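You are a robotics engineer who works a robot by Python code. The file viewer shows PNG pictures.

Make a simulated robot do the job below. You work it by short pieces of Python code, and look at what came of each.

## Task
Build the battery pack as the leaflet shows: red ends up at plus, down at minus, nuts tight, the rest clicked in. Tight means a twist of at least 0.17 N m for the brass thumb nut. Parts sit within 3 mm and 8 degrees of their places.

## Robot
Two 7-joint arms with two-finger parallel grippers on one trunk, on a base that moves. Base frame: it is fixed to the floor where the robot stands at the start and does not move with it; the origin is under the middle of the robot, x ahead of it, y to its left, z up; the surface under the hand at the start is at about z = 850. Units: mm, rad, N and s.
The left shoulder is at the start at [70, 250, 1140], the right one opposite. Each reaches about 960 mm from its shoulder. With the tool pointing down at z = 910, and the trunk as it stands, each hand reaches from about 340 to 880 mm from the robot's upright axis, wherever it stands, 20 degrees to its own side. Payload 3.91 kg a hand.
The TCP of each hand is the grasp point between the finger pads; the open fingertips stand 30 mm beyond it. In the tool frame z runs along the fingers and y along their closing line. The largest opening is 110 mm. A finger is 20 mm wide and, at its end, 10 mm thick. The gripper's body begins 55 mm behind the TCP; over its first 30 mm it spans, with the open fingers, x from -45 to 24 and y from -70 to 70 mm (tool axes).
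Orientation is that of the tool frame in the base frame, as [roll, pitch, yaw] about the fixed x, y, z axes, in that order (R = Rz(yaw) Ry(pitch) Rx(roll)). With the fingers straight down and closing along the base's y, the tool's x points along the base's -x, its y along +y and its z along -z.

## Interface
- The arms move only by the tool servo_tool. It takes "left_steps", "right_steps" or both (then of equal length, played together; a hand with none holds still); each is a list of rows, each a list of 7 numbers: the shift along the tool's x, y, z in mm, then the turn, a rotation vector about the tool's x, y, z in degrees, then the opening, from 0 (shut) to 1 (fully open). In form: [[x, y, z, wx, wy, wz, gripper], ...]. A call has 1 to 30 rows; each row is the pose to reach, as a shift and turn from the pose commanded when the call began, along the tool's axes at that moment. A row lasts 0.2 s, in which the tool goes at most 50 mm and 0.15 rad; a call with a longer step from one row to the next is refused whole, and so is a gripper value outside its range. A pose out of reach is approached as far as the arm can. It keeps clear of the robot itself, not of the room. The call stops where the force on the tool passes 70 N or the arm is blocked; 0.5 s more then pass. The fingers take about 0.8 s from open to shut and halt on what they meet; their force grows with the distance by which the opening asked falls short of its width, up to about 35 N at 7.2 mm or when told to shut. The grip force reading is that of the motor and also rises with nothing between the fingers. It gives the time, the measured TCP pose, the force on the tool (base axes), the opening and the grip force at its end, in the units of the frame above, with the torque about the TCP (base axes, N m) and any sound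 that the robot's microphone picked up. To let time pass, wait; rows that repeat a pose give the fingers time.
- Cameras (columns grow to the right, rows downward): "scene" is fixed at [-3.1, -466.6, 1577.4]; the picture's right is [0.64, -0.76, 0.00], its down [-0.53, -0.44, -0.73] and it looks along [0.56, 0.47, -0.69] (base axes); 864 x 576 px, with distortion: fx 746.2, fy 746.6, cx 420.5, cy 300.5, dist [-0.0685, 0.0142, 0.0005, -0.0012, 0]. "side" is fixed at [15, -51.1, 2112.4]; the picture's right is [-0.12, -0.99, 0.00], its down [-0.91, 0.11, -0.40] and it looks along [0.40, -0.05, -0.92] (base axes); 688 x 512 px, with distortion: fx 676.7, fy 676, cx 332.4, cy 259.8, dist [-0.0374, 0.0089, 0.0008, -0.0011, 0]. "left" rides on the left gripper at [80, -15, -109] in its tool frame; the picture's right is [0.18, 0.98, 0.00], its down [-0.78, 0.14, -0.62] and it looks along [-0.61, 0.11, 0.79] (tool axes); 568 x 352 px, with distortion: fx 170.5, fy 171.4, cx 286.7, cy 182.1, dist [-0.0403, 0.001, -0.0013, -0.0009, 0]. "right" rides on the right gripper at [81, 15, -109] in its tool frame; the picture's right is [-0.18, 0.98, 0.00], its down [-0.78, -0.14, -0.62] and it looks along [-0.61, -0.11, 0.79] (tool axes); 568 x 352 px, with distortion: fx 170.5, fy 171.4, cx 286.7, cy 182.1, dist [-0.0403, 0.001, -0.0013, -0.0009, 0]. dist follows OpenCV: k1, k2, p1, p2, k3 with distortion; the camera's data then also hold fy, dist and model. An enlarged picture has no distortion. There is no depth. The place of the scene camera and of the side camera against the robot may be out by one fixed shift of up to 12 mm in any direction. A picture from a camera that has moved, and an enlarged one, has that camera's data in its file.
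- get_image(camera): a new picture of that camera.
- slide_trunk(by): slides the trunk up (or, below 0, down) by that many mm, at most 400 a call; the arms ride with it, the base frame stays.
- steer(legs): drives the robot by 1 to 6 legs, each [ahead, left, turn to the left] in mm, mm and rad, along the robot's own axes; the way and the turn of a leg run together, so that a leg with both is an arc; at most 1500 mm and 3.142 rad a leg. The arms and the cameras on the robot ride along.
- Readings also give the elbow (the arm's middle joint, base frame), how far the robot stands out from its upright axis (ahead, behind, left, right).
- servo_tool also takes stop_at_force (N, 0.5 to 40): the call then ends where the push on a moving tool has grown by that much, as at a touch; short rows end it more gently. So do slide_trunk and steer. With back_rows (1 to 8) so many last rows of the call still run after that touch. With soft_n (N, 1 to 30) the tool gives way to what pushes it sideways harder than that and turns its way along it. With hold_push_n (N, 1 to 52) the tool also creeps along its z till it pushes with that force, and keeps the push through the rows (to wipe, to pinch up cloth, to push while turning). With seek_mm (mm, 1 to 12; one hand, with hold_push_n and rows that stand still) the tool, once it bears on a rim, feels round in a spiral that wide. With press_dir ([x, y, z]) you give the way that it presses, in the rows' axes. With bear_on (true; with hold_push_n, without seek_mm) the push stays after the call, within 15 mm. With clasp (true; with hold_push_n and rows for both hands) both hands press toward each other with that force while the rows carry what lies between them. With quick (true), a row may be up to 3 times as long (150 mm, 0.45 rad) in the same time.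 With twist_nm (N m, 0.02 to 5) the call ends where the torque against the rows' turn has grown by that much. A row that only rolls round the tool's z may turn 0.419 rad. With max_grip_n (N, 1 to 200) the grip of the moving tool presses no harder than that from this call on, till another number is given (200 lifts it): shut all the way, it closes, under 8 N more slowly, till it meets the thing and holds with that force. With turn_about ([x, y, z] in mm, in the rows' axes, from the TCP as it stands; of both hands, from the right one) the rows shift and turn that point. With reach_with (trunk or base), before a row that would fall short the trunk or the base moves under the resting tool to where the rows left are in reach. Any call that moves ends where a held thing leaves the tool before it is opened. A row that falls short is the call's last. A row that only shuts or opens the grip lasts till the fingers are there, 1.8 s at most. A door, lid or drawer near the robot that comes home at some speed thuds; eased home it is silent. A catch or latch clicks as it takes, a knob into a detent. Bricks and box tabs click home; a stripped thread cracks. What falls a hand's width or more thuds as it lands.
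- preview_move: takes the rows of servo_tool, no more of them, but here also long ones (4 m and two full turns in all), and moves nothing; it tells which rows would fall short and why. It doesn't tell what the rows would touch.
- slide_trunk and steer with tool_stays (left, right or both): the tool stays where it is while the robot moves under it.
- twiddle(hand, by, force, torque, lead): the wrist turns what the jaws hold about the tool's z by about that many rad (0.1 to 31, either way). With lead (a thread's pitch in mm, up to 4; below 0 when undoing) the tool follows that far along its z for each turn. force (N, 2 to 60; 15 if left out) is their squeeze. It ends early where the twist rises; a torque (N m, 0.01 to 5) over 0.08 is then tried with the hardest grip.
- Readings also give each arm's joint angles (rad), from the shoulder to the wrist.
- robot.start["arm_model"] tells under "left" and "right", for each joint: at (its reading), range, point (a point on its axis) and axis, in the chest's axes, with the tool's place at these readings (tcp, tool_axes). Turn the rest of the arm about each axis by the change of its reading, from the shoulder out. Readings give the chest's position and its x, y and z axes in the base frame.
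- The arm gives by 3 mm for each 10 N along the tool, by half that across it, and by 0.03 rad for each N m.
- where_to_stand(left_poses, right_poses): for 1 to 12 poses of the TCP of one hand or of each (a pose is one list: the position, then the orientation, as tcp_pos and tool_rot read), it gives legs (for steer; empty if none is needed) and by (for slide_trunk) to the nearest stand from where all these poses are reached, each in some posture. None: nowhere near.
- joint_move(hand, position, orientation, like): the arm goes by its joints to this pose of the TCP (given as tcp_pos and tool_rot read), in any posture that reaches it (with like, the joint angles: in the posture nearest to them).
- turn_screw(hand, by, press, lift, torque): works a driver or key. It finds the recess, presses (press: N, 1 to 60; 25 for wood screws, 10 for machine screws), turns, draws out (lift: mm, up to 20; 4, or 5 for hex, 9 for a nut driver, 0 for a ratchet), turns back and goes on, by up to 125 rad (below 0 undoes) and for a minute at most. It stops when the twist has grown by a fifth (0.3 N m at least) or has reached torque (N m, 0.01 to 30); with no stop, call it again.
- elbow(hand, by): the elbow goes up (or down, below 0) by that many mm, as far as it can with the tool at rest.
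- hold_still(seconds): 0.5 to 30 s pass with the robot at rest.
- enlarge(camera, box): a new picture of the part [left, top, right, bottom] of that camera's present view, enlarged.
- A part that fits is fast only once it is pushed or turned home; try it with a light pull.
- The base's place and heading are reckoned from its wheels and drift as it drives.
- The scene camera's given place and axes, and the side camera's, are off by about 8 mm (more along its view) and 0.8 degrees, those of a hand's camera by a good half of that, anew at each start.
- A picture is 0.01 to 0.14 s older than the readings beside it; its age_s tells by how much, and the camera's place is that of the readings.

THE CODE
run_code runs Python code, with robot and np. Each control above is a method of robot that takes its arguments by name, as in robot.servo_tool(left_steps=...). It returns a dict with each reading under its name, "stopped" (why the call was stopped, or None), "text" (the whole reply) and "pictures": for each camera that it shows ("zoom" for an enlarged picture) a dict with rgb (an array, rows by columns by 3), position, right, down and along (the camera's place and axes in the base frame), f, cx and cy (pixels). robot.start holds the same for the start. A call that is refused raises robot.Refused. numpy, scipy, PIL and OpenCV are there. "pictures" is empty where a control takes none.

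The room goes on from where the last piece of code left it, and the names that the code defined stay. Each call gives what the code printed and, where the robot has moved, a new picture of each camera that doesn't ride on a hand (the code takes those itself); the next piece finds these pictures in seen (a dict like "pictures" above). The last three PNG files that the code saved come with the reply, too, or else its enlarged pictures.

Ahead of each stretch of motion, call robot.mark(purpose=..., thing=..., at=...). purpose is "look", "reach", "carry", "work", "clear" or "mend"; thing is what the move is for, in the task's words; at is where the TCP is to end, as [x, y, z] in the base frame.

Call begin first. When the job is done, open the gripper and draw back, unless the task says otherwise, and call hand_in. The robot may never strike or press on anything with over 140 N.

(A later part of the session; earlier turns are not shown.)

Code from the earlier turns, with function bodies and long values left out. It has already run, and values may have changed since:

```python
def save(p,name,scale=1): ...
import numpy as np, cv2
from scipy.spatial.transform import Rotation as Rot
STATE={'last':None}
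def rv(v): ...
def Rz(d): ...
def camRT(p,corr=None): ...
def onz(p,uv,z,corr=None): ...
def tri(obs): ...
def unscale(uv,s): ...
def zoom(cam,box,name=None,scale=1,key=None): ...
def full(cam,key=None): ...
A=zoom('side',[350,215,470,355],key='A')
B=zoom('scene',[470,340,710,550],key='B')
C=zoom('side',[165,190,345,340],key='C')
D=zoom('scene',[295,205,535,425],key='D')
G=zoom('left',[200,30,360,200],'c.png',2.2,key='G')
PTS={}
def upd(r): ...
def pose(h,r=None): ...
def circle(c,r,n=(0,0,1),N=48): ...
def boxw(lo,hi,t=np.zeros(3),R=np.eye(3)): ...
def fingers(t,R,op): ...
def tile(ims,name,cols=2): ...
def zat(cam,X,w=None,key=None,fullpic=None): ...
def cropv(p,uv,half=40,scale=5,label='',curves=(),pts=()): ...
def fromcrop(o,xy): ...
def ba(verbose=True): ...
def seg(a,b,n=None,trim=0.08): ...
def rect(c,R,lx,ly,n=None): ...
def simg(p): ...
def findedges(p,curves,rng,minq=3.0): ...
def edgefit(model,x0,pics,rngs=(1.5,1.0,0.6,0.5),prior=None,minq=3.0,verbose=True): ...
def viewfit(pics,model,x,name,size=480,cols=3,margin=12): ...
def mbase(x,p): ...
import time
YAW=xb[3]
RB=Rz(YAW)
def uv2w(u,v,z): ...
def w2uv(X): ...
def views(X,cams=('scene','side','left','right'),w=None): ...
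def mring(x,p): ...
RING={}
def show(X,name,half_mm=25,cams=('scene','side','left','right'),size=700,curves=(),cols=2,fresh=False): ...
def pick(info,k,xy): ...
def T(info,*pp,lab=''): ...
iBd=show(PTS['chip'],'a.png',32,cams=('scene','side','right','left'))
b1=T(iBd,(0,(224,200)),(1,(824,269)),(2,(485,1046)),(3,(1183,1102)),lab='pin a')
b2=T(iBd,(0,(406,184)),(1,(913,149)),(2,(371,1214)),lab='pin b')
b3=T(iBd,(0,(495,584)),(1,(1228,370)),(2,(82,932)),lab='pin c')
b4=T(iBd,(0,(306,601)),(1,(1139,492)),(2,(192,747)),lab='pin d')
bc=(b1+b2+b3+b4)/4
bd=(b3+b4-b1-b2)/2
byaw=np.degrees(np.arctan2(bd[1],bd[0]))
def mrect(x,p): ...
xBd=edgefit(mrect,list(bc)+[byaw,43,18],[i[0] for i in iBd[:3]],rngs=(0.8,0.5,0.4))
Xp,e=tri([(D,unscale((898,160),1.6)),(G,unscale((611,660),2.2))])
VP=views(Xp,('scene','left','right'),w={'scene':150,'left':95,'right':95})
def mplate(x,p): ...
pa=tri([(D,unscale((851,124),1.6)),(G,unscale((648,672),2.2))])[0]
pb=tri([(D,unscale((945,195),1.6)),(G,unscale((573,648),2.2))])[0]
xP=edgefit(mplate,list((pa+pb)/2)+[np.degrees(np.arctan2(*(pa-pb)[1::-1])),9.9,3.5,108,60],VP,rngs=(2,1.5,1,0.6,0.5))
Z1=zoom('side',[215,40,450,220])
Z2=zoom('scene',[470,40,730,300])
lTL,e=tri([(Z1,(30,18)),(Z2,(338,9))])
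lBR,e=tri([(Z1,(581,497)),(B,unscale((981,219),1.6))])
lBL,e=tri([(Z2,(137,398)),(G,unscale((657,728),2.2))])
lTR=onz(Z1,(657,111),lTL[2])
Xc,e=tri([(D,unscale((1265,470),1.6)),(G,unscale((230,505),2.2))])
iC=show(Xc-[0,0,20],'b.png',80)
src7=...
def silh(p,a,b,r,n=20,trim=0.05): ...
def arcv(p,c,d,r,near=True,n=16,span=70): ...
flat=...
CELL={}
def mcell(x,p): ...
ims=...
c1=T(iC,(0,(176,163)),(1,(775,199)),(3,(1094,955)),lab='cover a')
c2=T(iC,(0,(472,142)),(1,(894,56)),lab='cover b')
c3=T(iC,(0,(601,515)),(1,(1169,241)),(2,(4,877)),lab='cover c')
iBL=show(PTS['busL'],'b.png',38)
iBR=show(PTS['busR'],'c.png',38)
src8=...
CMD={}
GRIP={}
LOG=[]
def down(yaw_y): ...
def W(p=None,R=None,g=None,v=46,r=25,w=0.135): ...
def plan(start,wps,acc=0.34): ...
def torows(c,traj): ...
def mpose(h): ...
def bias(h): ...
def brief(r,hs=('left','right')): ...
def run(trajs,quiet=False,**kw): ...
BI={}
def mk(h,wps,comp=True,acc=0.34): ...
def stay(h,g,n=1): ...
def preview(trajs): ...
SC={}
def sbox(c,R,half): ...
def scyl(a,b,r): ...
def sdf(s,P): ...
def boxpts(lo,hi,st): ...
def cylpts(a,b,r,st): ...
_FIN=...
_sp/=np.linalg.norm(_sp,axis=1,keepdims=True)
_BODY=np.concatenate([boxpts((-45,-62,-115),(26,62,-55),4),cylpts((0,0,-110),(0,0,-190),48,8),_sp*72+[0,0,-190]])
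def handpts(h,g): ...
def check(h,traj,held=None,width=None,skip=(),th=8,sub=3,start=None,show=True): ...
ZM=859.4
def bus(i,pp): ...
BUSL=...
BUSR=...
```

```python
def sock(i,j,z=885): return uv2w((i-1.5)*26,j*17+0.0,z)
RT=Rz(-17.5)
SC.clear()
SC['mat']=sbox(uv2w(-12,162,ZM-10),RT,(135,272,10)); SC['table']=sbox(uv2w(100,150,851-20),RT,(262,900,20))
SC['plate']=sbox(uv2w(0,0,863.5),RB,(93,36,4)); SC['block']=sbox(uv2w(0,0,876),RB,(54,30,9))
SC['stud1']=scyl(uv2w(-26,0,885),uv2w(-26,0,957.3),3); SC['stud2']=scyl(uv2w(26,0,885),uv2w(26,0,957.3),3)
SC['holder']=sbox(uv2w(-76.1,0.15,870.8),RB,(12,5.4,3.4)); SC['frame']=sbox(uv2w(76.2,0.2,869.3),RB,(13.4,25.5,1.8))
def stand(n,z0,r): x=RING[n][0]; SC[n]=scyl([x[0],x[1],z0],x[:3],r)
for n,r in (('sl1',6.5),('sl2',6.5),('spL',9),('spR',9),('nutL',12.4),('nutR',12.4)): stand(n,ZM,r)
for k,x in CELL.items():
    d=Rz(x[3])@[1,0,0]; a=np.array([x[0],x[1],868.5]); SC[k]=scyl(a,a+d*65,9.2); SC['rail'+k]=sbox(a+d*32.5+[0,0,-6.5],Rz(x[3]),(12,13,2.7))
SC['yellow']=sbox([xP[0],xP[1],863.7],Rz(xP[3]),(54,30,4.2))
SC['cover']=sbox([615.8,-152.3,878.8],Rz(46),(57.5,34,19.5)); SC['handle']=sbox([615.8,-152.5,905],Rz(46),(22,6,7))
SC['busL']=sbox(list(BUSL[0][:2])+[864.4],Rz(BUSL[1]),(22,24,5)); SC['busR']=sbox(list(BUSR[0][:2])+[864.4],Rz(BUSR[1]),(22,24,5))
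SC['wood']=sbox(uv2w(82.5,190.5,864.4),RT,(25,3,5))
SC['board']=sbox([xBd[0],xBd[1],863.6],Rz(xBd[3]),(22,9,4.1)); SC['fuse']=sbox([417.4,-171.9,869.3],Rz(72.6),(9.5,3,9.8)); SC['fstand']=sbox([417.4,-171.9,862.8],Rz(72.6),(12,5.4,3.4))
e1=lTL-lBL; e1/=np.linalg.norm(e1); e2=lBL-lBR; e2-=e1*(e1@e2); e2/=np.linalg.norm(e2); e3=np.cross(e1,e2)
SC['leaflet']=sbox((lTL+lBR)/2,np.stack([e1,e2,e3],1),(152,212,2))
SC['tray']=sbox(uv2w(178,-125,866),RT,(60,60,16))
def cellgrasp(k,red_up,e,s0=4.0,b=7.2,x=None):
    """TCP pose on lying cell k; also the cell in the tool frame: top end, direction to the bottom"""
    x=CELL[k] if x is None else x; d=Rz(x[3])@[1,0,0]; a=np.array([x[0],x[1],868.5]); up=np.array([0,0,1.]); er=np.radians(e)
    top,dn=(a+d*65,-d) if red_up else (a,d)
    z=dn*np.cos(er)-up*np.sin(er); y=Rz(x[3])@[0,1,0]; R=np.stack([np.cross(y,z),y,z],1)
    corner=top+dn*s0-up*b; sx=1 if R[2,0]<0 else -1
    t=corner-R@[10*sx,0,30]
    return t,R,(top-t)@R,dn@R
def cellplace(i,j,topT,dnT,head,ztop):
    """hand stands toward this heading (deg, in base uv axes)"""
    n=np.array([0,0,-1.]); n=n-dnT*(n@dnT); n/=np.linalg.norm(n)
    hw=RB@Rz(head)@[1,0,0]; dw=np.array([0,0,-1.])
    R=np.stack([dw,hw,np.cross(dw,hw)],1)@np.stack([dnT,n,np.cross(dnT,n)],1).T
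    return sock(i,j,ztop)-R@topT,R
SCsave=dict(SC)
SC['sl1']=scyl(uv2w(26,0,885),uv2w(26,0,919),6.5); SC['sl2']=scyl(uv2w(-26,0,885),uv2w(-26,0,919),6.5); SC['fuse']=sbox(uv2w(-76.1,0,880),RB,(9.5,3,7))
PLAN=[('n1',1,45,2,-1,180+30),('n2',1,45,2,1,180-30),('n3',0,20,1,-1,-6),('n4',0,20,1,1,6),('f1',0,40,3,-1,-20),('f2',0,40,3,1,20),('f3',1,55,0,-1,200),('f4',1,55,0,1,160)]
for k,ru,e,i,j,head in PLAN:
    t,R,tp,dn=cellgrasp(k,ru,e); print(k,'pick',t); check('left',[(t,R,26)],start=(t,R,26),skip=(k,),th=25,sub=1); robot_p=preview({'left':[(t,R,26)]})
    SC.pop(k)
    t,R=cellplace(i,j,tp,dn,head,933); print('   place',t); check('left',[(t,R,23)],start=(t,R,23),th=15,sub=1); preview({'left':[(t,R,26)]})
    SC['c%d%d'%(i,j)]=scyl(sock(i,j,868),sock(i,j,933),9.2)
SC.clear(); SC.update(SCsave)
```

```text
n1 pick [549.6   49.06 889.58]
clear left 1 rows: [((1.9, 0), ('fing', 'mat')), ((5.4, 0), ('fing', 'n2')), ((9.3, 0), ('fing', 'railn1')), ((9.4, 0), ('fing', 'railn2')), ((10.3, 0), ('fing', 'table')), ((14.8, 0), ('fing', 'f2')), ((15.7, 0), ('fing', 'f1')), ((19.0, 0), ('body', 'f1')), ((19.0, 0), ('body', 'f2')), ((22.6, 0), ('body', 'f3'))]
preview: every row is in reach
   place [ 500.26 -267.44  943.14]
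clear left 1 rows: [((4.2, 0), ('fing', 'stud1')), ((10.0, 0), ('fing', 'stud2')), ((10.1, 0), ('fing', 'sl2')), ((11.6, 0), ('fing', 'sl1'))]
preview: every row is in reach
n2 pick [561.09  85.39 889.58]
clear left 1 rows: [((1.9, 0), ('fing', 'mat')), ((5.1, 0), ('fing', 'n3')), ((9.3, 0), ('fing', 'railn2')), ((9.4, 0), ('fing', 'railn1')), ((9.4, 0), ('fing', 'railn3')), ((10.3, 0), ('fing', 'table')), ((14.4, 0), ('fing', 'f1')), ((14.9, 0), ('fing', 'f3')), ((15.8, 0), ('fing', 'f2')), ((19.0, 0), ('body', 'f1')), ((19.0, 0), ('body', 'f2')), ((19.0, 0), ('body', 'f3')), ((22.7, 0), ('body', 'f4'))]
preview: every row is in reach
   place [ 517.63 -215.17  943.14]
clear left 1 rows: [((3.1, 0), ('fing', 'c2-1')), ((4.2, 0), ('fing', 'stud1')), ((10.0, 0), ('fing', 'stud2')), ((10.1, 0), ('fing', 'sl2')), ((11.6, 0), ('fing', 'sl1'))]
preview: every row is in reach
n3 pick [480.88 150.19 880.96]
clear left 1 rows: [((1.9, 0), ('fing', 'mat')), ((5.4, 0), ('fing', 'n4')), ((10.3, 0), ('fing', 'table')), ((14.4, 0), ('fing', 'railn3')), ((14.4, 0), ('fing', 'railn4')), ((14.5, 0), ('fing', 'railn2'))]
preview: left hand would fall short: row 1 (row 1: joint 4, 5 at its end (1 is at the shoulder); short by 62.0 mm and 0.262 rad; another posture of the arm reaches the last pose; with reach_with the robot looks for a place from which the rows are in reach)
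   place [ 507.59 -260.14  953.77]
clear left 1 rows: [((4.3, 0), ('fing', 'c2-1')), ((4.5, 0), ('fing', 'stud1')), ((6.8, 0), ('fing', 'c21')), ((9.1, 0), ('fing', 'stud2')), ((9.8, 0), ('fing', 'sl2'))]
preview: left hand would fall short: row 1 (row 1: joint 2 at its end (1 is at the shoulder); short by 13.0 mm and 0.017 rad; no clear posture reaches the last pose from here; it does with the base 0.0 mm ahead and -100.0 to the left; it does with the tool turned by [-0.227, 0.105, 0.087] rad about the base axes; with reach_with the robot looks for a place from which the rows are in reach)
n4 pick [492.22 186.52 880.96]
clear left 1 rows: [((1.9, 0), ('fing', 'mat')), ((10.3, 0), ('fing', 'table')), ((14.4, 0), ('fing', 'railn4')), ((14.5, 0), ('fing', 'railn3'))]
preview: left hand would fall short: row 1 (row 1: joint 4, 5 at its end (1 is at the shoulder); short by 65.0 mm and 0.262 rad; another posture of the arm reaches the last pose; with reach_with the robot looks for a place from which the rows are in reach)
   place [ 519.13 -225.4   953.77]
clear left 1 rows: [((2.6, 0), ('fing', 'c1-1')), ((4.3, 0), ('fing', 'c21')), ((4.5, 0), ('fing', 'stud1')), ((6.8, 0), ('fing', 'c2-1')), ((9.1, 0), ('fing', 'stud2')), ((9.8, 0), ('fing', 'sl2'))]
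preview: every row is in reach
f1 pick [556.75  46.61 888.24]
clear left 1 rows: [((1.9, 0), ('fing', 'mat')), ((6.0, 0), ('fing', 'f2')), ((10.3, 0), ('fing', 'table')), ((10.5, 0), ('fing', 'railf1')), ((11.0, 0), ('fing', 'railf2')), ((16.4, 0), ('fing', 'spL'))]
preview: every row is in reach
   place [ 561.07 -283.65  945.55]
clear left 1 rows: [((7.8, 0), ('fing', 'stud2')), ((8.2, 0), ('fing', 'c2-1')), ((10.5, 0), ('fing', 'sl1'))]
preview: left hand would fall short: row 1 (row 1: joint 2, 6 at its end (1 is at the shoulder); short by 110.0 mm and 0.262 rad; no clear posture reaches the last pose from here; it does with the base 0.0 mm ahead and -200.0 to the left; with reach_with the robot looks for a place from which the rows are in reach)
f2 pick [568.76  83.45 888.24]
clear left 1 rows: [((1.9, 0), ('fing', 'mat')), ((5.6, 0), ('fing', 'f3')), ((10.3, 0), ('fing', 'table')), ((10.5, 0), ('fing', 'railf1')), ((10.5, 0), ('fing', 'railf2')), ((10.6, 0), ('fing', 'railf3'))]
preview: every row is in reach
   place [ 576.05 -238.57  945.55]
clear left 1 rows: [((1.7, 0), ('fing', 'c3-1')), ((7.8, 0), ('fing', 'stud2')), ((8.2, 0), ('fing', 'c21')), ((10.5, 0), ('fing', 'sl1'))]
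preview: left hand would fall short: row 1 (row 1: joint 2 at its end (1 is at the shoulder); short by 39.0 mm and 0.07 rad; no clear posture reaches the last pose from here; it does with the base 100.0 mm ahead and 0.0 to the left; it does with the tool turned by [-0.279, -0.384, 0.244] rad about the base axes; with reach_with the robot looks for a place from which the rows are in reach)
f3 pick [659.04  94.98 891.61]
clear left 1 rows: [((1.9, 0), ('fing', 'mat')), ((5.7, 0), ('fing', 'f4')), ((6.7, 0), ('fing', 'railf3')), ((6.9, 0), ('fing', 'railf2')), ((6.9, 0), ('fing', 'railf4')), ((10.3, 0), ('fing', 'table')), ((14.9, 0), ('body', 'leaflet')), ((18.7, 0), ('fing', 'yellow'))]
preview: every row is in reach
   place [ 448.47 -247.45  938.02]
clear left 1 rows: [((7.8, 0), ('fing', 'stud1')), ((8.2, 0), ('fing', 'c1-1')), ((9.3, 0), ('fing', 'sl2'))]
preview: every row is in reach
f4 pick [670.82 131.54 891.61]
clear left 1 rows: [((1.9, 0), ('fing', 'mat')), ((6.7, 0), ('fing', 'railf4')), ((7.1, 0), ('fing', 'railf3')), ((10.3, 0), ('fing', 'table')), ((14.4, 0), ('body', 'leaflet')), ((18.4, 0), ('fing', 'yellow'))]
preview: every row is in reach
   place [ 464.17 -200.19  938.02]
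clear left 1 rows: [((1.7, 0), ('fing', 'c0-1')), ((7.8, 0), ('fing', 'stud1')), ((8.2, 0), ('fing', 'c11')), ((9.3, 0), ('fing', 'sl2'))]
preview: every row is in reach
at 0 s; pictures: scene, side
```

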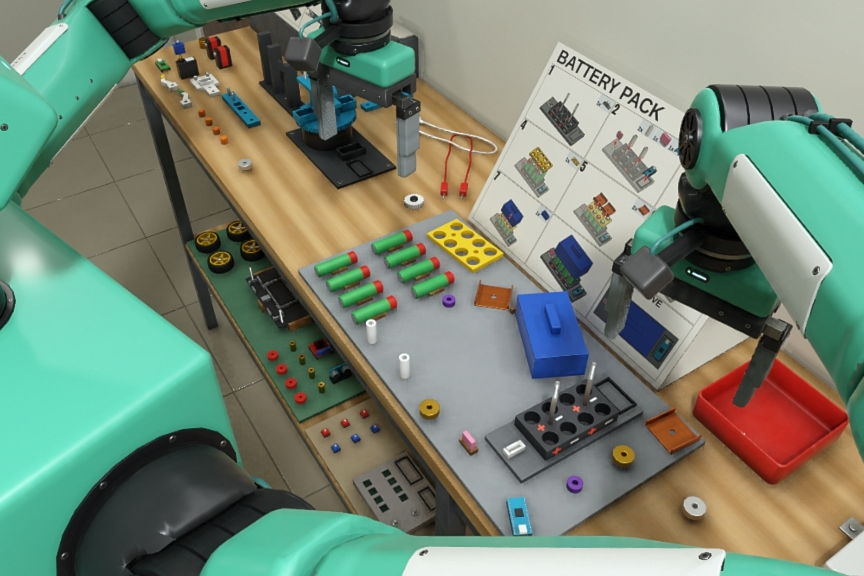

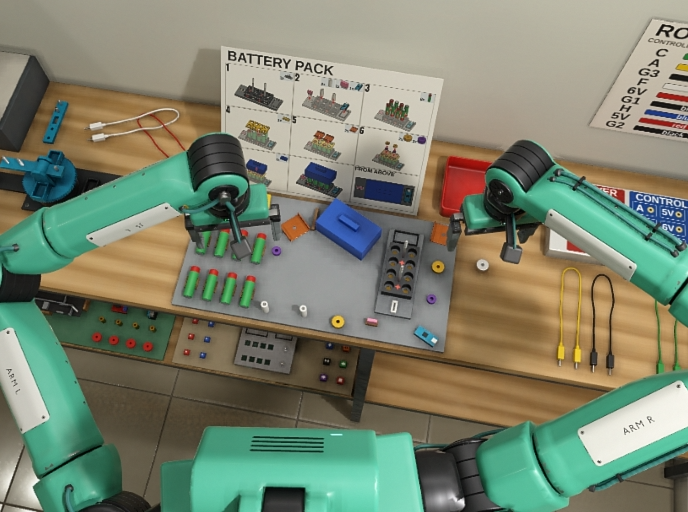

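```python
src9=r'''
AM=robot.start['arm_model']
def chest():
    r=STATE['last']; return np.array(r['chest position'],float),np.array(r['chest axes'],float).T
def fk(h,q,ch=None):
    m=AM[h]; R=np.eye(3); t=np.zeros(3); pts=[]; axs=[]
    for i in range(7):
        p=np.array(m['point'][i]); a=np.array(m['axis'][i]); a=a/np.linalg.norm(a)
        pts.append(R@p+t); axs.append(R@a); Ri=rv(a*(q[i]-m['at'][i])); t=t+R@(p-Ri@p); R=R@Ri
    c,Rc=ch or chest()
    return Rc@(R@m['tcp']+t)+c, Rc@R@np.array(m['tool_axes']).T, np.array(pts)@Rc.T+c, np.array(axs)@Rc.T
def ik(h,t,R,q0,ch=None,it=60,cen=0.0):
    lo,hi=np.array(AM[h]['range']).T; q=np.array(q0,float)
    for k in range(it):
        p,Rq,pts,axs=fk(h,q,ch); e=np.concatenate([(t-p)/300,Rot.from_matrix(R@Rq.T).as_rotvec()])
        J=np.concatenate([np.cross(axs,p-pts)/300,axs],1).T
        m=np.minimum(q-lo,hi-q); g=np.where(m<0.5,(0.5-m)*np.sign((lo+hi)/2-q),0)*cen
        Jp=J.T@np.linalg.inv(J@J.T+1e-3*np.eye(6)); dq=Jp@e+(np.eye(7)-Jp@J)@g
        q=np.clip(q+dq*min(1,0.3/(np.abs(dq).max()+1e-9)),lo,hi)
        if np.abs(dq).max()<2e-4: break
    p,Rq,pts,axs=fk(h,q,ch); err=np.linalg.norm(t-p)+300*Rot.from_matrix(R@Rq.T).magnitude()
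    return q,err,float(np.minimum(q-lo,hi-q).min()),pts
'''
open('geo.py','a').write(src9); exec(src9)
for h in ('left','right'):
    q=robot.start[h+'_joint angles']; print(fk(h,q)[0],pose(h)[0], fk(h,q)[2][3])
def follow(h,poses,q):
    t,R=fk(h,q)[:2]; out=[]
    for tn,Rn in poses:
        worst=9; we=0
        for a in plan((t,R,0),[W(tn,Rn)],acc=5):
            q,err,m,pts=ik(h,a[0],a[1],q,it=25,cen=0.3); worst=min(worst,m); we=max(we,err)
        out.append((q,we,worst,pts[3])); t,R=tn,Rn
    return out
for h in ('left','right'):
    print(h)
    for k,ru,e,i,j,head in PLAN+[('f1',0,35,1,-1,0),('f1',0,35,1,1,0)]:
        t,R,tp,dn=cellgrasp(k,ru,e); t2,R2=cellplace(i,j,tp,dn,head,933)
        o=follow(h,[(t,R),(t2+[0,0,90],R2),(t2,R2)],np.array(robot.start[h+'_joint angles']))
        print(k,ru,e,i,j,' | '.join('%s err %.0f m %.2f el %s'%(np.round(a[0],1),a[1],a[2],np.round(a[3])) for a in (o[0],o[2])),'mid',round(o[1][1]),round(o[1][2],2))
```

```text
[ 494.04   48.63 1159.97] [ 498.7   47.6 1158.3] [ 434.27  392.09 1224.48]
[ 452.01 -353.17 1134.61] [ 457.3 -355.2 1131.8] [ 150.53 -563.19 1376.71]
left
n1 1 45 2 -1 [ 1.7  0.1 -2.2  1.2 -0.8  1.8 -2.6] err 0 m 0.24 el [ 467.  270. 1181.] | [ 1.7 -0.4 -1.8  1.4 -2.1  1.7 -1.1] err 39 m 0.00 el [ 429.   76. 1168.] mid 31 0.0
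n2 1 45 2 1 [ 1.7  0.2 -2.1  1.2 -0.8  1.8 -2.6] err 0 m 0.22 el [ 465.  296. 1179.] | [ 1.6  0.  -1.8  1.8 -2.3  0.9 -1.9] err 0 m 0.43 el [ 469.  243. 1166.] mid 0 0.31
n3 0 20 1 -1 [ 1.4  0.9 -2.1  2.5 -2.9  1.3 -1.4] err 296 m 0.00 el [ 323.  554. 1077.] | [ 1.7 -0.4 -1.8  0.8 -1.   1.7 -2.4] err 74 m 0.00 el [ 428.   76. 1176.] mid 171 0.0
n4 0 20 1 1 [ 0.5  1.  -1.   2.5 -2.9  1.  -1.9] err 235 m 0.00 el [175. 583. 944.] | [ 1.7 -0.3 -1.8  0.9 -1.   1.6 -2.2] err 0 m 0.05 el [ 437.   98. 1183.] mid 116 0.0
f1 0 40 3 -1 [ 1.7  0.5 -2.1  2.1 -2.7  1.1 -1.4] err 0 m 0.15 el [ 428.  425. 1169.] | [ 1.5 -0.4 -2.   0.1 -1.   2.  -2.9] err 395 m 0.00 el [ 430.   77. 1120.] mid 357 0.0
f2 0 40 3 1 [ 1.6  0.6 -2.   2.1 -2.7  1.1 -1.5] err 0 m 0.13 el [ 404.  471. 1148.] | [ 1.6 -0.4 -1.9  0.3 -0.7  1.9 -2.2] err 236 m 0.00 el [ 430.   77. 1132.] mid 247 0.0
f3 1 55 0 -1 [ 1.6  0.1 -2.1  0.8 -1.   1.8 -2.8] err 0 m 0.18 el [ 469.  261. 1155.] | [ 1.7 -0.4 -1.9  1.6 -2.3  1.7 -1. ] err 19 m 0.00 el [ 428.   76. 1178.] mid 6 0.0
f4 1 55 0 1 [ 1.6  0.1 -2.1  0.8 -1.   1.8 -2.9] err 0 m 0.13 el [ 469.  278. 1153.] | [ 1.7 -0.  -1.9  2.  -2.6  1.1 -1.3] err 0 m 0.23 el [ 464.  213. 1195.] mid 0 0.22
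f1 0 35 1 -1 [ 1.6  0.5 -2.1  2.2 -2.9  1.2 -1.3] err 0 m 0.01 el [ 428.  427. 1158.] | [ 1.6 -0.4 -1.9  0.4 -0.9  1.9 -2.4] err 184 m 0.00 el [ 430.   76. 1142.] mid 186 0.0
f1 0 35 1 1 [ 1.6  0.5 -2.1  2.2 -2.9  1.2 -1.3] err 0 m 0.01 el [ 428.  427. 1158.] | [ 1.6 -0.4 -1.9  0.5 -0.8  1.9 -2.4] err 107 m 0.00 el [ 430.   77. 1153.] mid 108 0.0
right
n1 1 45 2 -1 [-1.2  2.6  1.   1.4  2.7 -1.3  1.1] err 396 m 0.00 el [ 388. -453. 1272.] | [-0.8  2.2  0.4  2.4  0.5 -0.8  1.7] err 0 m 0.07 el [ 251. -573. 1291.] mid 343 0.0
n2 1 45 2 1 [-1.2  2.6  1.1  1.4  2.7 -1.3  1.1] err 450 m 0.00 el [ 388. -453. 1272.] | [-1.1  2.6  0.9  2.2  1.1 -1.6  2.5] err 59 m 0.00 el [ 386. -455. 1276.] mid 402 0.0
n3 0 20 1 -1 [-1.2  2.6  1.   2.2  1.  -2.   3. ] err 734 m 0.00 el [ 388. -453. 1272.] | [-1.   2.4  0.7  1.8  2.3 -1.2  1.1] err 0 m 0.16 el [ 326. -510. 1304.] mid 692 0.0
n4 0 20 1 1 [-1.2  2.6  1.1  2.2  1.  -2.   3. ] err 786 m 0.00 el [ 388. -453. 1272.] | [-1.   2.5  0.8  1.8  2.3 -1.3  1. ] err 0 m 0.07 el [ 356. -479. 1302.] mid 749 0.0
f1 0 40 3 -1 [-1.2  2.6  1.   2.1  0.9 -1.6  2.6] err 487 m 0.00 el [ 388. -453. 1272.] | [-1.2  2.4  0.8  1.5  2.6 -1.5  1. ] err 15 m 0.00 el [ 354. -509. 1252.] mid 407 0.0
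f2 0 40 3 1 [-1.2  2.6  1.   2.   0.9 -1.6  2.6] err 549 m 0.00 el [ 388. -453. 1272.] | [-1.2  2.6  0.8  1.3  2.4 -1.7  0.5] err 94 m 0.00 el [ 389. -456. 1268.] mid 471 0.0
f3 1 55 0 -1 [-1.2  2.6  1.1  1.2  2.6 -1.4  1.1] err 534 m 0.00 el [ 388. -453. 1272.] | [-1.   2.3  0.4  2.5  0.2 -1.3  2.2] err 117 m 0.00 el [ 304. -543. 1279.] mid 470 0.0
f4 1 55 0 1 [-1.2  2.6  1.1  1.1  2.6 -1.3  1.1] err 588 m 0.00 el [ 388. -453. 1272.] | [-1.2  2.6  0.9  2.4  0.9 -1.8  2.7] err 112 m 0.00 el [ 389. -455. 1269.] mid 530 0.0
f1 0 35 1 -1 [-1.2  2.6  1.   2.1  0.8 -1.7  2.6] err 518 m 0.00 el [ 388. -454. 1271.] | [-1.1  2.4  0.7  1.7  2.5 -1.4  0.9] err 0 m 0.06 el [ 356. -495. 1275.] mid 429 0.0
f1 0 35 1 1 [-1.2  2.6  1.   2.1  0.8 -1.7  2.6] err 518 m 0.00 el [ 388. -454. 1271.] | [-1.1  2.5  0.8  1.6  2.5 -1.4  0.9] err 0 m 0.02 el [ 374. -476. 1269.] mid 433 0.0
at 0 s; pictures: none, as the robot has not moved
```

```python
print(w2uv([0,0,0]))
PLAN=[('n1',1,45,2,-1,205),('n2',1,45,2,1,155),('n3',0,30,1,-1,0),('n4',0,30,1,1,0),('f1',0,42,3,-1,-8),('f2',0,42,3,1,8),('f3',1,52,0,-1,188),('f4',1,52,0,1,172)]
POS=[]
for k,ru,e,i,j,head in PLAN:
    t,R,tp,dn=cellgrasp(k,ru,e); t2,R2=cellplace(i,j,tp,dn,head,933); POS+=[(t,R),(t2+[0,0,60],R2)]
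def standch(u,v,hd,dz): p=uv2w(u,v,1140.5+dz); return p,Rz(hd)
t0=time.time(); res=[]
qs=[np.array([1.4,0.4,-1.7,1.6,-1.7,1.4,-1.8]) for _ in POS]
for hd in (-17.5,-30):
  for u in (-565,-620):
    for v in (68,0,-70):
      for dz in (0,100):
        ch=standch(u,v,hd,dz); ms=[]
        for n,(t,R) in enumerate(POS):
            q,err,m,pts=ik('left',t,R,qs[n],ch,it=40,cen=0.6); ms.append(m if err<3 else -err/300)
        print(hd,u,v,dz,'min %.2f'%min(ms),np.round(ms,1))
print(time.time()-t0)
```

```text
[-564.33   68.53    0.  ]
-17.5 -565 68 0 min -0.84 [ 0.3  0.3  0.3  0.5 -0.8  0.3 -0.8  0.4  0.1 -0.4  0.1  0.1  0.2  0.3  0.2  0.4]
-17.5 -565 68 100 min -1.18 [ 0.4  0.3  0.4  0.4 -1.2  0.3 -1.2  0.4 -0.2 -0.1 -0.3  0.2  0.3  0.3  0.2  0.3]
-17.5 -565 0 0 min -0.77 [ 0.3  0.4  0.2  0.4 -0.8  0.4 -0.7  0.4  0.1 -0.   0.1  0.2  0.2  0.4  0.2  0.2]
-17.5 -565 0 100 min -1.21 [ 0.4  0.4  0.3  0.3 -1.2  0.5 -1.2  0.5 -0.2  0.1 -0.2  0.2  0.2  0.4  0.1  0.2]
-17.5 -565 -70 0 min -0.30 [ 0.2  0.5  0.2  0.3 -0.3  0.4  0.   0.4  0.1  0.   0.2  0.2  0.1  0.3  0.   0.1]
-17.5 -565 -70 100 min -1.22 [ 0.3  0.5  0.3  0.3 -1.2  0.5 -1.2  0.5 -0.2  0.1 -0.1  0.3  0.1  0.3 -0.   0.1]
-17.5 -620 68 0 min -0.54 [ 0.3  0.3  0.2  0.6 -0.5  0.2 -0.5  0.3  0.2 -0.4  0.2 -0.3  0.2  0.4  0.1  0.5]
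-17.5 -620 68 100 min -0.96 [ 0.3  0.3  0.3  0.4 -1.   0.2 -1.   0.3 -0.1 -0.3 -0.1 -0.2  0.1  0.4  0.1  0.3]
-17.5 -620 0 0 min -0.52 [ 0.2  0.5  0.2  0.6 -0.5  0.3 -0.5  0.3  0.2 -0.4  0.2 -0.3  0.1  0.5  0.   0.4]
-17.5 -620 0 100 min -0.97 [ 0.3  0.4  0.3  0.4 -1.   0.4 -1.   0.4 -0.1 -0.2 -0.1 -0.1  0.   0.5 -0.1  0.2]
-17.5 -620 -70 0 min -0.46 [ 0.1  0.5  0.1  0.5 -0.5  0.3 -0.3  0.3  0.2 -0.4  0.3 -0.1 -0.1  0.4 -0.2  0.3]
-17.5 -620 -70 100 min -1.03 [ 0.2  0.5  0.2  0.4 -1.   0.4 -1.   0.4  0.  -0.2  0.   0.  -0.1  0.4 -0.3  0.1]
-30 -565 68 0 min -1.36 [ 0.4  0.5  0.3  0.3 -1.4  0.5 -1.3  0.5  0.   0.1  0.   0.3  0.3  0.4  0.2  0.2]
-30 -565 68 100 min -1.53 [ 0.5  0.4  0.4  0.3 -1.4  0.5 -1.5  0.5 -0.4  0.2 -0.4  0.4  0.4  0.4  0.3  0.3]
-30 -565 0 0 min -0.25 [ 0.3  0.5  0.2  0.2 -0.2  0.5 -0.1  0.5  0.   0.2  0.   0.3  0.2  0.3  0.2  0.1]
-30 -565 0 100 min -1.57 [ 0.4  0.4  0.4  0.3 -1.6  0.5 -1.6  0.5 -0.4  0.3 -0.5  0.4  0.3  0.3  0.2  0.2]
-30 -565 -70 0 min -0.05 [ 0.2  0.4  0.1  0.2  0.   0.4  0.1  0.4  0.1  0.2  0.1  0.3  0.2  0.1  0.1 -0. ]
-30 -565 -70 100 min -0.47 [ 0.3  0.4  0.3  0.2 -0.2  0.5 -0.   0.5 -0.5  0.3 -0.5  0.4  0.1  0.2  0.   0. ]
-30 -620 68 0 min -0.84 [ 0.3  0.5  0.3  0.5 -0.8  0.4 -0.8  0.4  0.1 -0.2  0.1  0.1  0.2  0.5  0.2  0.3]
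-30 -620 68 100 min -1.23 [ 0.4  0.5  0.4  0.4 -1.2  0.5 -1.2  0.5 -0.2 -0.1 -0.3  0.2  0.3  0.4  0.2  0.3]
-30 -620 0 0 min -0.22 [ 0.2  0.5  0.2  0.4 -0.2  0.4  0.   0.4  0.1 -0.   0.1  0.1  0.2  0.4  0.1  0.2]
-30 -620 0 100 min -1.29 [ 0.3  0.5  0.3  0.3 -1.3  0.5 -1.3  0.5 -0.3  0.1 -0.3  0.2  0.1  0.4  0.1  0.2]
-30 -620 -70 0 min -0.02 [ 0.2  0.5  0.1  0.3  0.1  0.4  0.2  0.4  0.1  0.   0.2  0.1  0.1  0.2 -0.   0.1]
-30 -620 -70 100 min -0.70 [ 0.3  0.4  0.2  0.3 -0.7  0.5 -0.1  0.5 -0.3  0.1 -0.3  0.2  0.   0.3 -0.1  0.1]
14.836171865463257
at 0 s; pictures: none, as the robot has not moved
```

```python
src10=r'''
from scipy.optimize import minimize
def _rod(a,th):
    K=np.array([[0,-a[2],a[1]],[a[2],0,-a[0]],[-a[1],a[0],0]]); return np.eye(3)+np.sin(th)*K+(1-np.cos(th))*K@K
_AM={h:(np.array(AM[h]['point']),np.array(AM[h]['axis'])/np.linalg.norm(AM[h]['axis'],axis=1,keepdims=True),np.array(AM[h]['at']),np.array(AM[h]['tcp']),np.array(AM[h]['tool_axes']).T,np.array(AM[h]['range'])) for h in AM}
def fk(h,q,ch=None):
    P,Ax,at,tcp,TA,_=_AM[h]; t,R=ch or chest(); pts=np.zeros((7,3)); axs=np.zeros((7,3))
    for i in range(7):
        pts[i]=R@P[i]+t; axs[i]=R@Ax[i]; R=R@_rod(Ax[i],q[i]-at[i]); t=pts[i]-R@P[i]
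    return R@tcp+t,R@TA,pts,axs
def ikbest(h,t,R,q0,ch=None):
    lo,hi=_AM[h][5].T
    def ce(x):
        p,Rq,pts,axs=fk(h,x[:7],ch); return np.concatenate([(p-t)/300,Rot.from_matrix(Rq@R.T).as_rotvec()])
    def je(x):
        p,Rq,pts,axs=fk(h,x[:7],ch); return np.concatenate([np.concatenate([np.cross(axs,p-pts)/300,axs],1).T,np.zeros((6,1))],1)
    Ain=np.concatenate([np.c_[np.eye(7),-np.ones(7)],np.c_[-np.eye(7),-np.ones(7)]]); b=np.concatenate([-lo,hi])
    s=minimize(lambda x:-x[7]+0.01*((x[:7]-q0)**2).sum(),np.r_[q0,-1],jac=lambda x:np.r_[0.02*(x[:7]-q0),-1],method='SLSQP',constraints=[dict(type='eq',fun=ce,jac=je),dict(type='ineq',fun=lambda x:Ain@x+b,jac=lambda x:Ain)],options=dict(maxiter=40,ftol=1e-4))
    err=np.linalg.norm(ce(s.x))*300
    return s.x[:7],(s.x[7] if err<2 else -9)
'''
open('geo.py','a').write(src10); exec(src10)
t0=time.time(); res=[]
q0=np.array([1.3,0.4,-1.5,1.6,-1.7,1.2,-1.8])
for hd in (0,-17.5,-30):
  for u in (-565,-610):
    for v in (68,0,-70):
      for dz in (-100,0,100):
        ch=standch(u,v,hd,dz); ms=[ikbest('left',t,R,q0,ch)[1] for t,R in POS]; res.append((min(ms),hd,u,v,dz,np.round(ms,2)))
for r in sorted(res,key=lambda r:-r[0])[:14]: print(r)
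print([r for r in res if r[1:5]==(0,-565,68,0)])
print(time.time()-t0)
```

```text
(np.float64(-0.03766998536035764), -17.5, -565, -70, -100, array([ 0.17,  0.55,  0.14,  0.36, -0.04,  0.32,  0.04,  0.31,  0.15, -0.04,  0.19,  0.07,  0.09,  0.28,  0.03,  0.16]))
(np.float64(-0.07647700260319108), -30, -610, -70, 0, array([ 0.23,  0.46,  0.2 ,  0.28,  0.09,  0.4 ,  0.17,  0.39,  0.15,  0.12, -0.08,  0.21,  0.11,  0.21,  0.04,  0.09]))
(np.float64(-0.0807448876127429), -30, -610, 0, 0, array([ 0.29,  0.47,  0.26,  0.34, -0.08,  0.42,  0.04,  0.41,  0.1 ,  0.08,  0.11,  0.21,  0.22,  0.34,  0.16,  0.19]))
(np.float64(-0.0859000793943066), -17.5, -565, -70, 0, array([ 0.27,  0.51,  0.24,  0.32, -0.09,  0.42,  0.05,  0.41,  0.2 ,  0.1 ,  0.25,  0.21,  0.13,  0.26,  0.06,  0.14]))
(np.float64(-0.1382041108180145), -30, -610, 0, -100, array([ 0.18,  0.49,  0.14,  0.38, -0.14,  0.31, -0.08,  0.3 ,  0.09, -0.06,  0.12,  0.08,  0.13,  0.36,  0.11,  0.21]))
(np.float64(-0.13953036922240125), -17.5, -565, 0, 100, array([ 0.39,  0.42,  0.37,  0.33, -0.01,  0.47,  0.07,  0.5 , -0.14,  0.11, -0.06,  0.27,  0.22,  0.43,  0.16,  0.27]))
(np.float64(-0.14794749666030482), -17.5, -565, 0, -100, array([ 0.23,  0.46,  0.2 ,  0.43, -0.15,  0.31, -0.09,  0.32,  0.1 , -0.13,  0.12,  0.05,  0.17,  0.42,  0.14,  0.26]))
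(np.float64(-0.15365215739054447), -30, -610, -70, 100, array([ 0.32,  0.44,  0.27,  0.32, -0.06,  0.48,  0.  ,  0.47,  0.07,  0.21, -0.15,  0.3 ,  0.08,  0.27, -0.02,  0.1 ]))
(np.float64(-0.19262421762442766), -30, -565, 0, 0, array([ 0.32,  0.46,  0.28,  0.22, -0.09,  0.47, -0.03,  0.46,  0.02,  0.21, -0.19,  0.32,  0.27,  0.25,  0.24,  0.09]))
(np.float64(-0.19302225859663386), -17.5, -610, -70, 0, array([ 0.23,  0.53,  0.2 ,  0.45, -0.19,  0.35, -0.04,  0.35,  0.23, -0.12,  0.3 ,  0.05,  0.02,  0.37, -0.07,  0.26]))
(np.float64(-0.2228715058204498), -30, -610, 68, -100, array([ 0.24,  0.49,  0.21,  0.47, -0.22,  0.29, -0.18,  0.3 ,  0.08, -0.22,  0.08,  0.05,  0.18,  0.52,  0.15,  0.33]))
(np.float64(-0.32624505444280605), -30, -565, 68, -100, array([ 0.28,  0.48,  0.24,  0.36, -0.33,  0.38, -0.28,  0.38, -0.05,  0.02, -0.05,  0.19,  0.21,  0.43,  0.18,  0.24]))
(np.float64(-0.49922238494684806), -17.5, -565, 0, 0, array([ 0.32,  0.44,  0.29,  0.39, -0.5 ,  0.42, -0.23,  0.43,  0.1 ,  0.03,  0.15,  0.19,  0.23,  0.4 ,  0.18,  0.24]))
(np.float64(-0.5339095740421259), -30, -610, 68, 0, array([ 0.34,  0.48,  0.31,  0.44, -0.53,  0.41, -0.21,  0.41,  0.09, -0.03,  0.09,  0.19,  0.29,  0.48,  0.26,  0.31]))
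[(-9, 0, -565, 68, 0, array([ 0.28,  0.02,  0.27,  0.43, -0.19, -0.2 , -0.06, -0.06,  0.21, -9.  ,  0.19, -9.  ,  0.12,  0.14,  0.08,  0.34]))]
35.83195877075195
at 0 s; pictures: none, as the robot has not moved
```

```python
U=RB@[1,0,0]; Vv=RB@[0,1,0]; Z=np.array([0,0,1.])
ctop=(-Vv+Z)/np.sqrt(2)
RLH=np.stack([ctop,np.cross((-Vv-Z)/np.sqrt(2),ctop),(-Vv-Z)/np.sqrt(2)],1)
RRH=np.stack([-U,np.cross(-ctop,-U),-ctop],1)
HG=uv2w(-20,85,975)
tLH=HG-RLH@[0,0,23.5]; tRH=HG+ctop*(56-12+30)
print(tLH,tRH,np.linalg.det(RLH),np.linalg.det(RRH))
def P1(h,seq): 
    print(h,end=' '); return preview({h:[(np.array(t,float),R,30) for t,R in seq]})
P1('right',[([417.4,-171.9,940],down(162.5)),([417.4,-171.9,899],down(162.5)),(uv2w(-76,0,930),down(71.6)),([377,-272,940],down(150)),([377,-272,893],down(225.7)),(uv2w(-70,-90,1000),down(150)),(uv2w(76,0,1000),down(71.6)),(uv2w(76,0,902),down(71.6)),(tRH,RRH),(sock(0,1,951),down(71.6)),(tRH,RRH),(sock(3,1,951),down(71.6))])
P1('left',[([470,30,910],down(80)),(uv2w(26,0,1010),down(71.6)),(uv2w(26,0,935),down(71.6)),(uv2w(-26,0,935),down(71.6)),([530,55,892],down(72.5)),(tLH,RLH),([487,69,892],down(252.5)),(tLH,RLH),([657,136,892],down(72.5)),(tLH,RLH),([612,150,892],down(252.5)),(tLH,RLH)])
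preview({'left':[(tLH-RLH[:,2]*60,RLH,30),(tLH,RLH,30),(tLH,RLH,30)],'right':[(tRH+ctop*60,RRH,30),(tRH+ctop*30,RRH,30),(tRH,RRH,30)]})
for h,t,R in (('left',tLH,RLH),('right',tRH,RRH)):
    o=follow(h,[(t,R)],np.array(robot.start[h+'_joint angles'])); print(h,o)
print(follow('right',[([417.4,-171.9,899],down(162.5)),([377,-272,893],down(225.7)),(uv2w(76,0,902),down(71.6))],np.array(robot.start['right_joint angles'])))
```

```text
[ 527.   -140.22  991.62] [ 505.26 -205.65 1027.33] 0.9999999999999998 0.9999999999999999
right preview: every row is in reach
left preview: every row is in reach
preview: every row is in reach
left [(array([ 1.7 ,  0.26, -1.77,  1.6 , -0.88,  0.79, -0.86]), np.float64(0.016701314268575896), 0.4260646439342133, array([ 457.84,  335.33, 1186.88]))]
right [(array([-0.72,  2.12,  0.6 ,  2.15,  2.38, -0.51,  0.8 ]), np.float64(0.014269284834267312), 0.3649226459266375, array([ 225.63, -585.6 , 1293.25]))]
[(array([-1.03,  2.52,  0.78,  2.28,  1.65, -0.96,  0.19]), np.float64(0.07403858110527267), 0.04448251916369417, array([ 362.32, -470.99, 1300.92])), (array([-0.85,  2.24,  0.51,  2.41,  1.54, -0.96, -1.08]), np.float64(0.07269675062577147), 0.07119631214982869, array([ 274.02, -556.71, 1296.78])), (array([-1.05,  2.48,  0.69,  1.77,  1.92, -0.99,  1.14]), np.float64(0.06843174406023793), 0.08111976205254123, array([ 358.72, -484.11, 1288.29]))]
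at 0 s; pictures: scene, side
```

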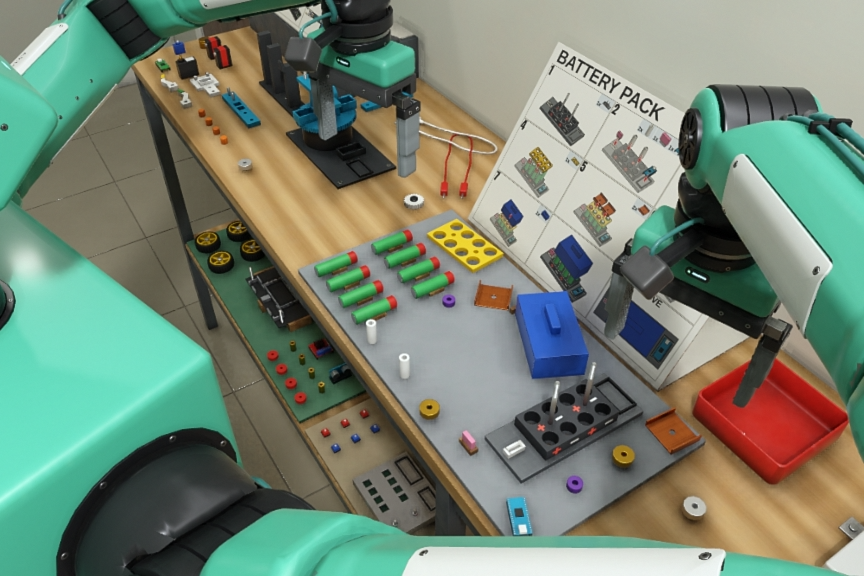

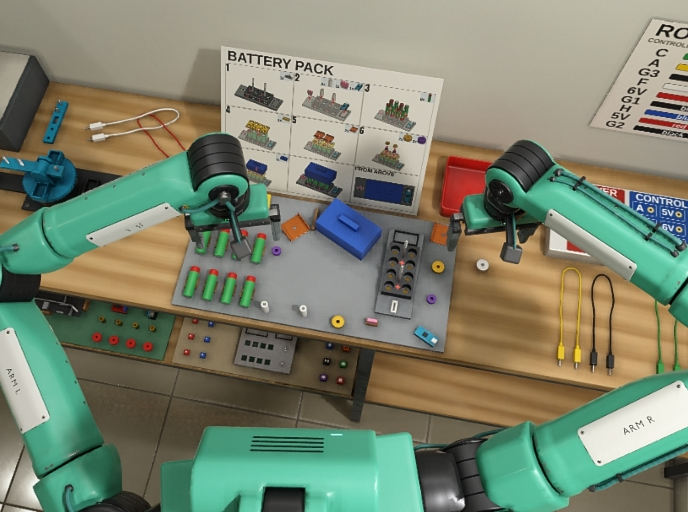

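```python
x=RING['sl1'][0]
tL=mk('left',[W([x[0],x[1],945],down(80),g=30)]); tR=mk('right',[W([440,-470,1080],down(110),g=60)])
check('left',tL); check('right',tR)
robot.mark(purpose='reach',thing='white sleeve',at=[float(x[0]),float(x[1]),909.])
r=run({'left':tL,'right':tR}); print(r['text'])
print({k:(list(v.keys()) if isinstance(v,dict) else None) for k,v in r['pictures'].items()})
FL=full('left'); save(FL,'a.png',2)
```

```text
clear left 8 rows: []
clear right 6 rows: []
left t [469.   31.9 945.3] bias [-0.72  1.53  0.3 ] [ 0.1 -1.8  1.5] F [-0.2, -0.4, 0.5] T [0.02, 0.02, 0.0] op 29.8 gf 0.0 q [ 1.61  0.44 -1.62  2.   -1.56  1.52 -1.75]
right t [ 437.1 -468.6 1079.9] bias [-2.9  1.4 -0.1] [ 1.   0.8 -3.9] F [-0.5, 0.1, -0.1] T [-0.01, 0.0, 0.01] op 60.1 gf 0.1 q [-0.09  1.88  0.25  2.02  1.91 -1.57  0.16]
t=2.9 chest [2.7, -1.4, 1140.1] stopped: None ["left joints allow a turn about the tool's z of: [1.222, -4.712]", "right joints allow a turn about the tool's z of: [3.142, -3.142]"]
time: 2.9
left_tcp_pos: [469.0, 31.9, 945.3]
left_tool_rot: [-3.141, 0.005, 2.968]
left_wrist_force: [-0.2, -0.4, 0.5]
left_ft_torque: [0.02, 0.02, 0.0]
left_opening: 29.8
left_grasp_force: 0.0
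left_joint angles: [1.611, 0.442, -1.62, 2.005, -1.56, 1.524, -1.754]
left_elbow: [442.9, 403.6, 1153.0]
right_tcp_pos: [437.1, -468.6, 1079.9]
right_tool_rot: [-3.141, 0.0, -2.798]
right_wrist_force: [-0.5, 0.1, -0.1]
right_ft_torque: [-0.01, 0.0, 0.01]
right_opening: 60.1
right_grasp_force: 0.1
right_joint angles: [-0.087, 1.878, 0.253, 2.025, 1.913, -1.573, 0.162]
right_elbow: [97.5, -628.6, 1262.0]
left joints allow a turn about the tool's z of: [1.222, -4.712]
right joints allow a turn about the tool's z of: [3.142, -3.142]
trunk travel left (down, up): [-575.0, 365.0]
robot x, y, heading: [1.3, -0.7, -0.002]
stands out: [515.0, 290.0, 467.0, 714.0]
chest position: [2.7, -1.4, 1140.1]
chest axes: [[1.0, 0.0, -0.003], [0.0, 1.0, 0.0014], [0.003, -0.0014, 1.0]]
{}
at 3 s; pictures: scene, side, a.png
```

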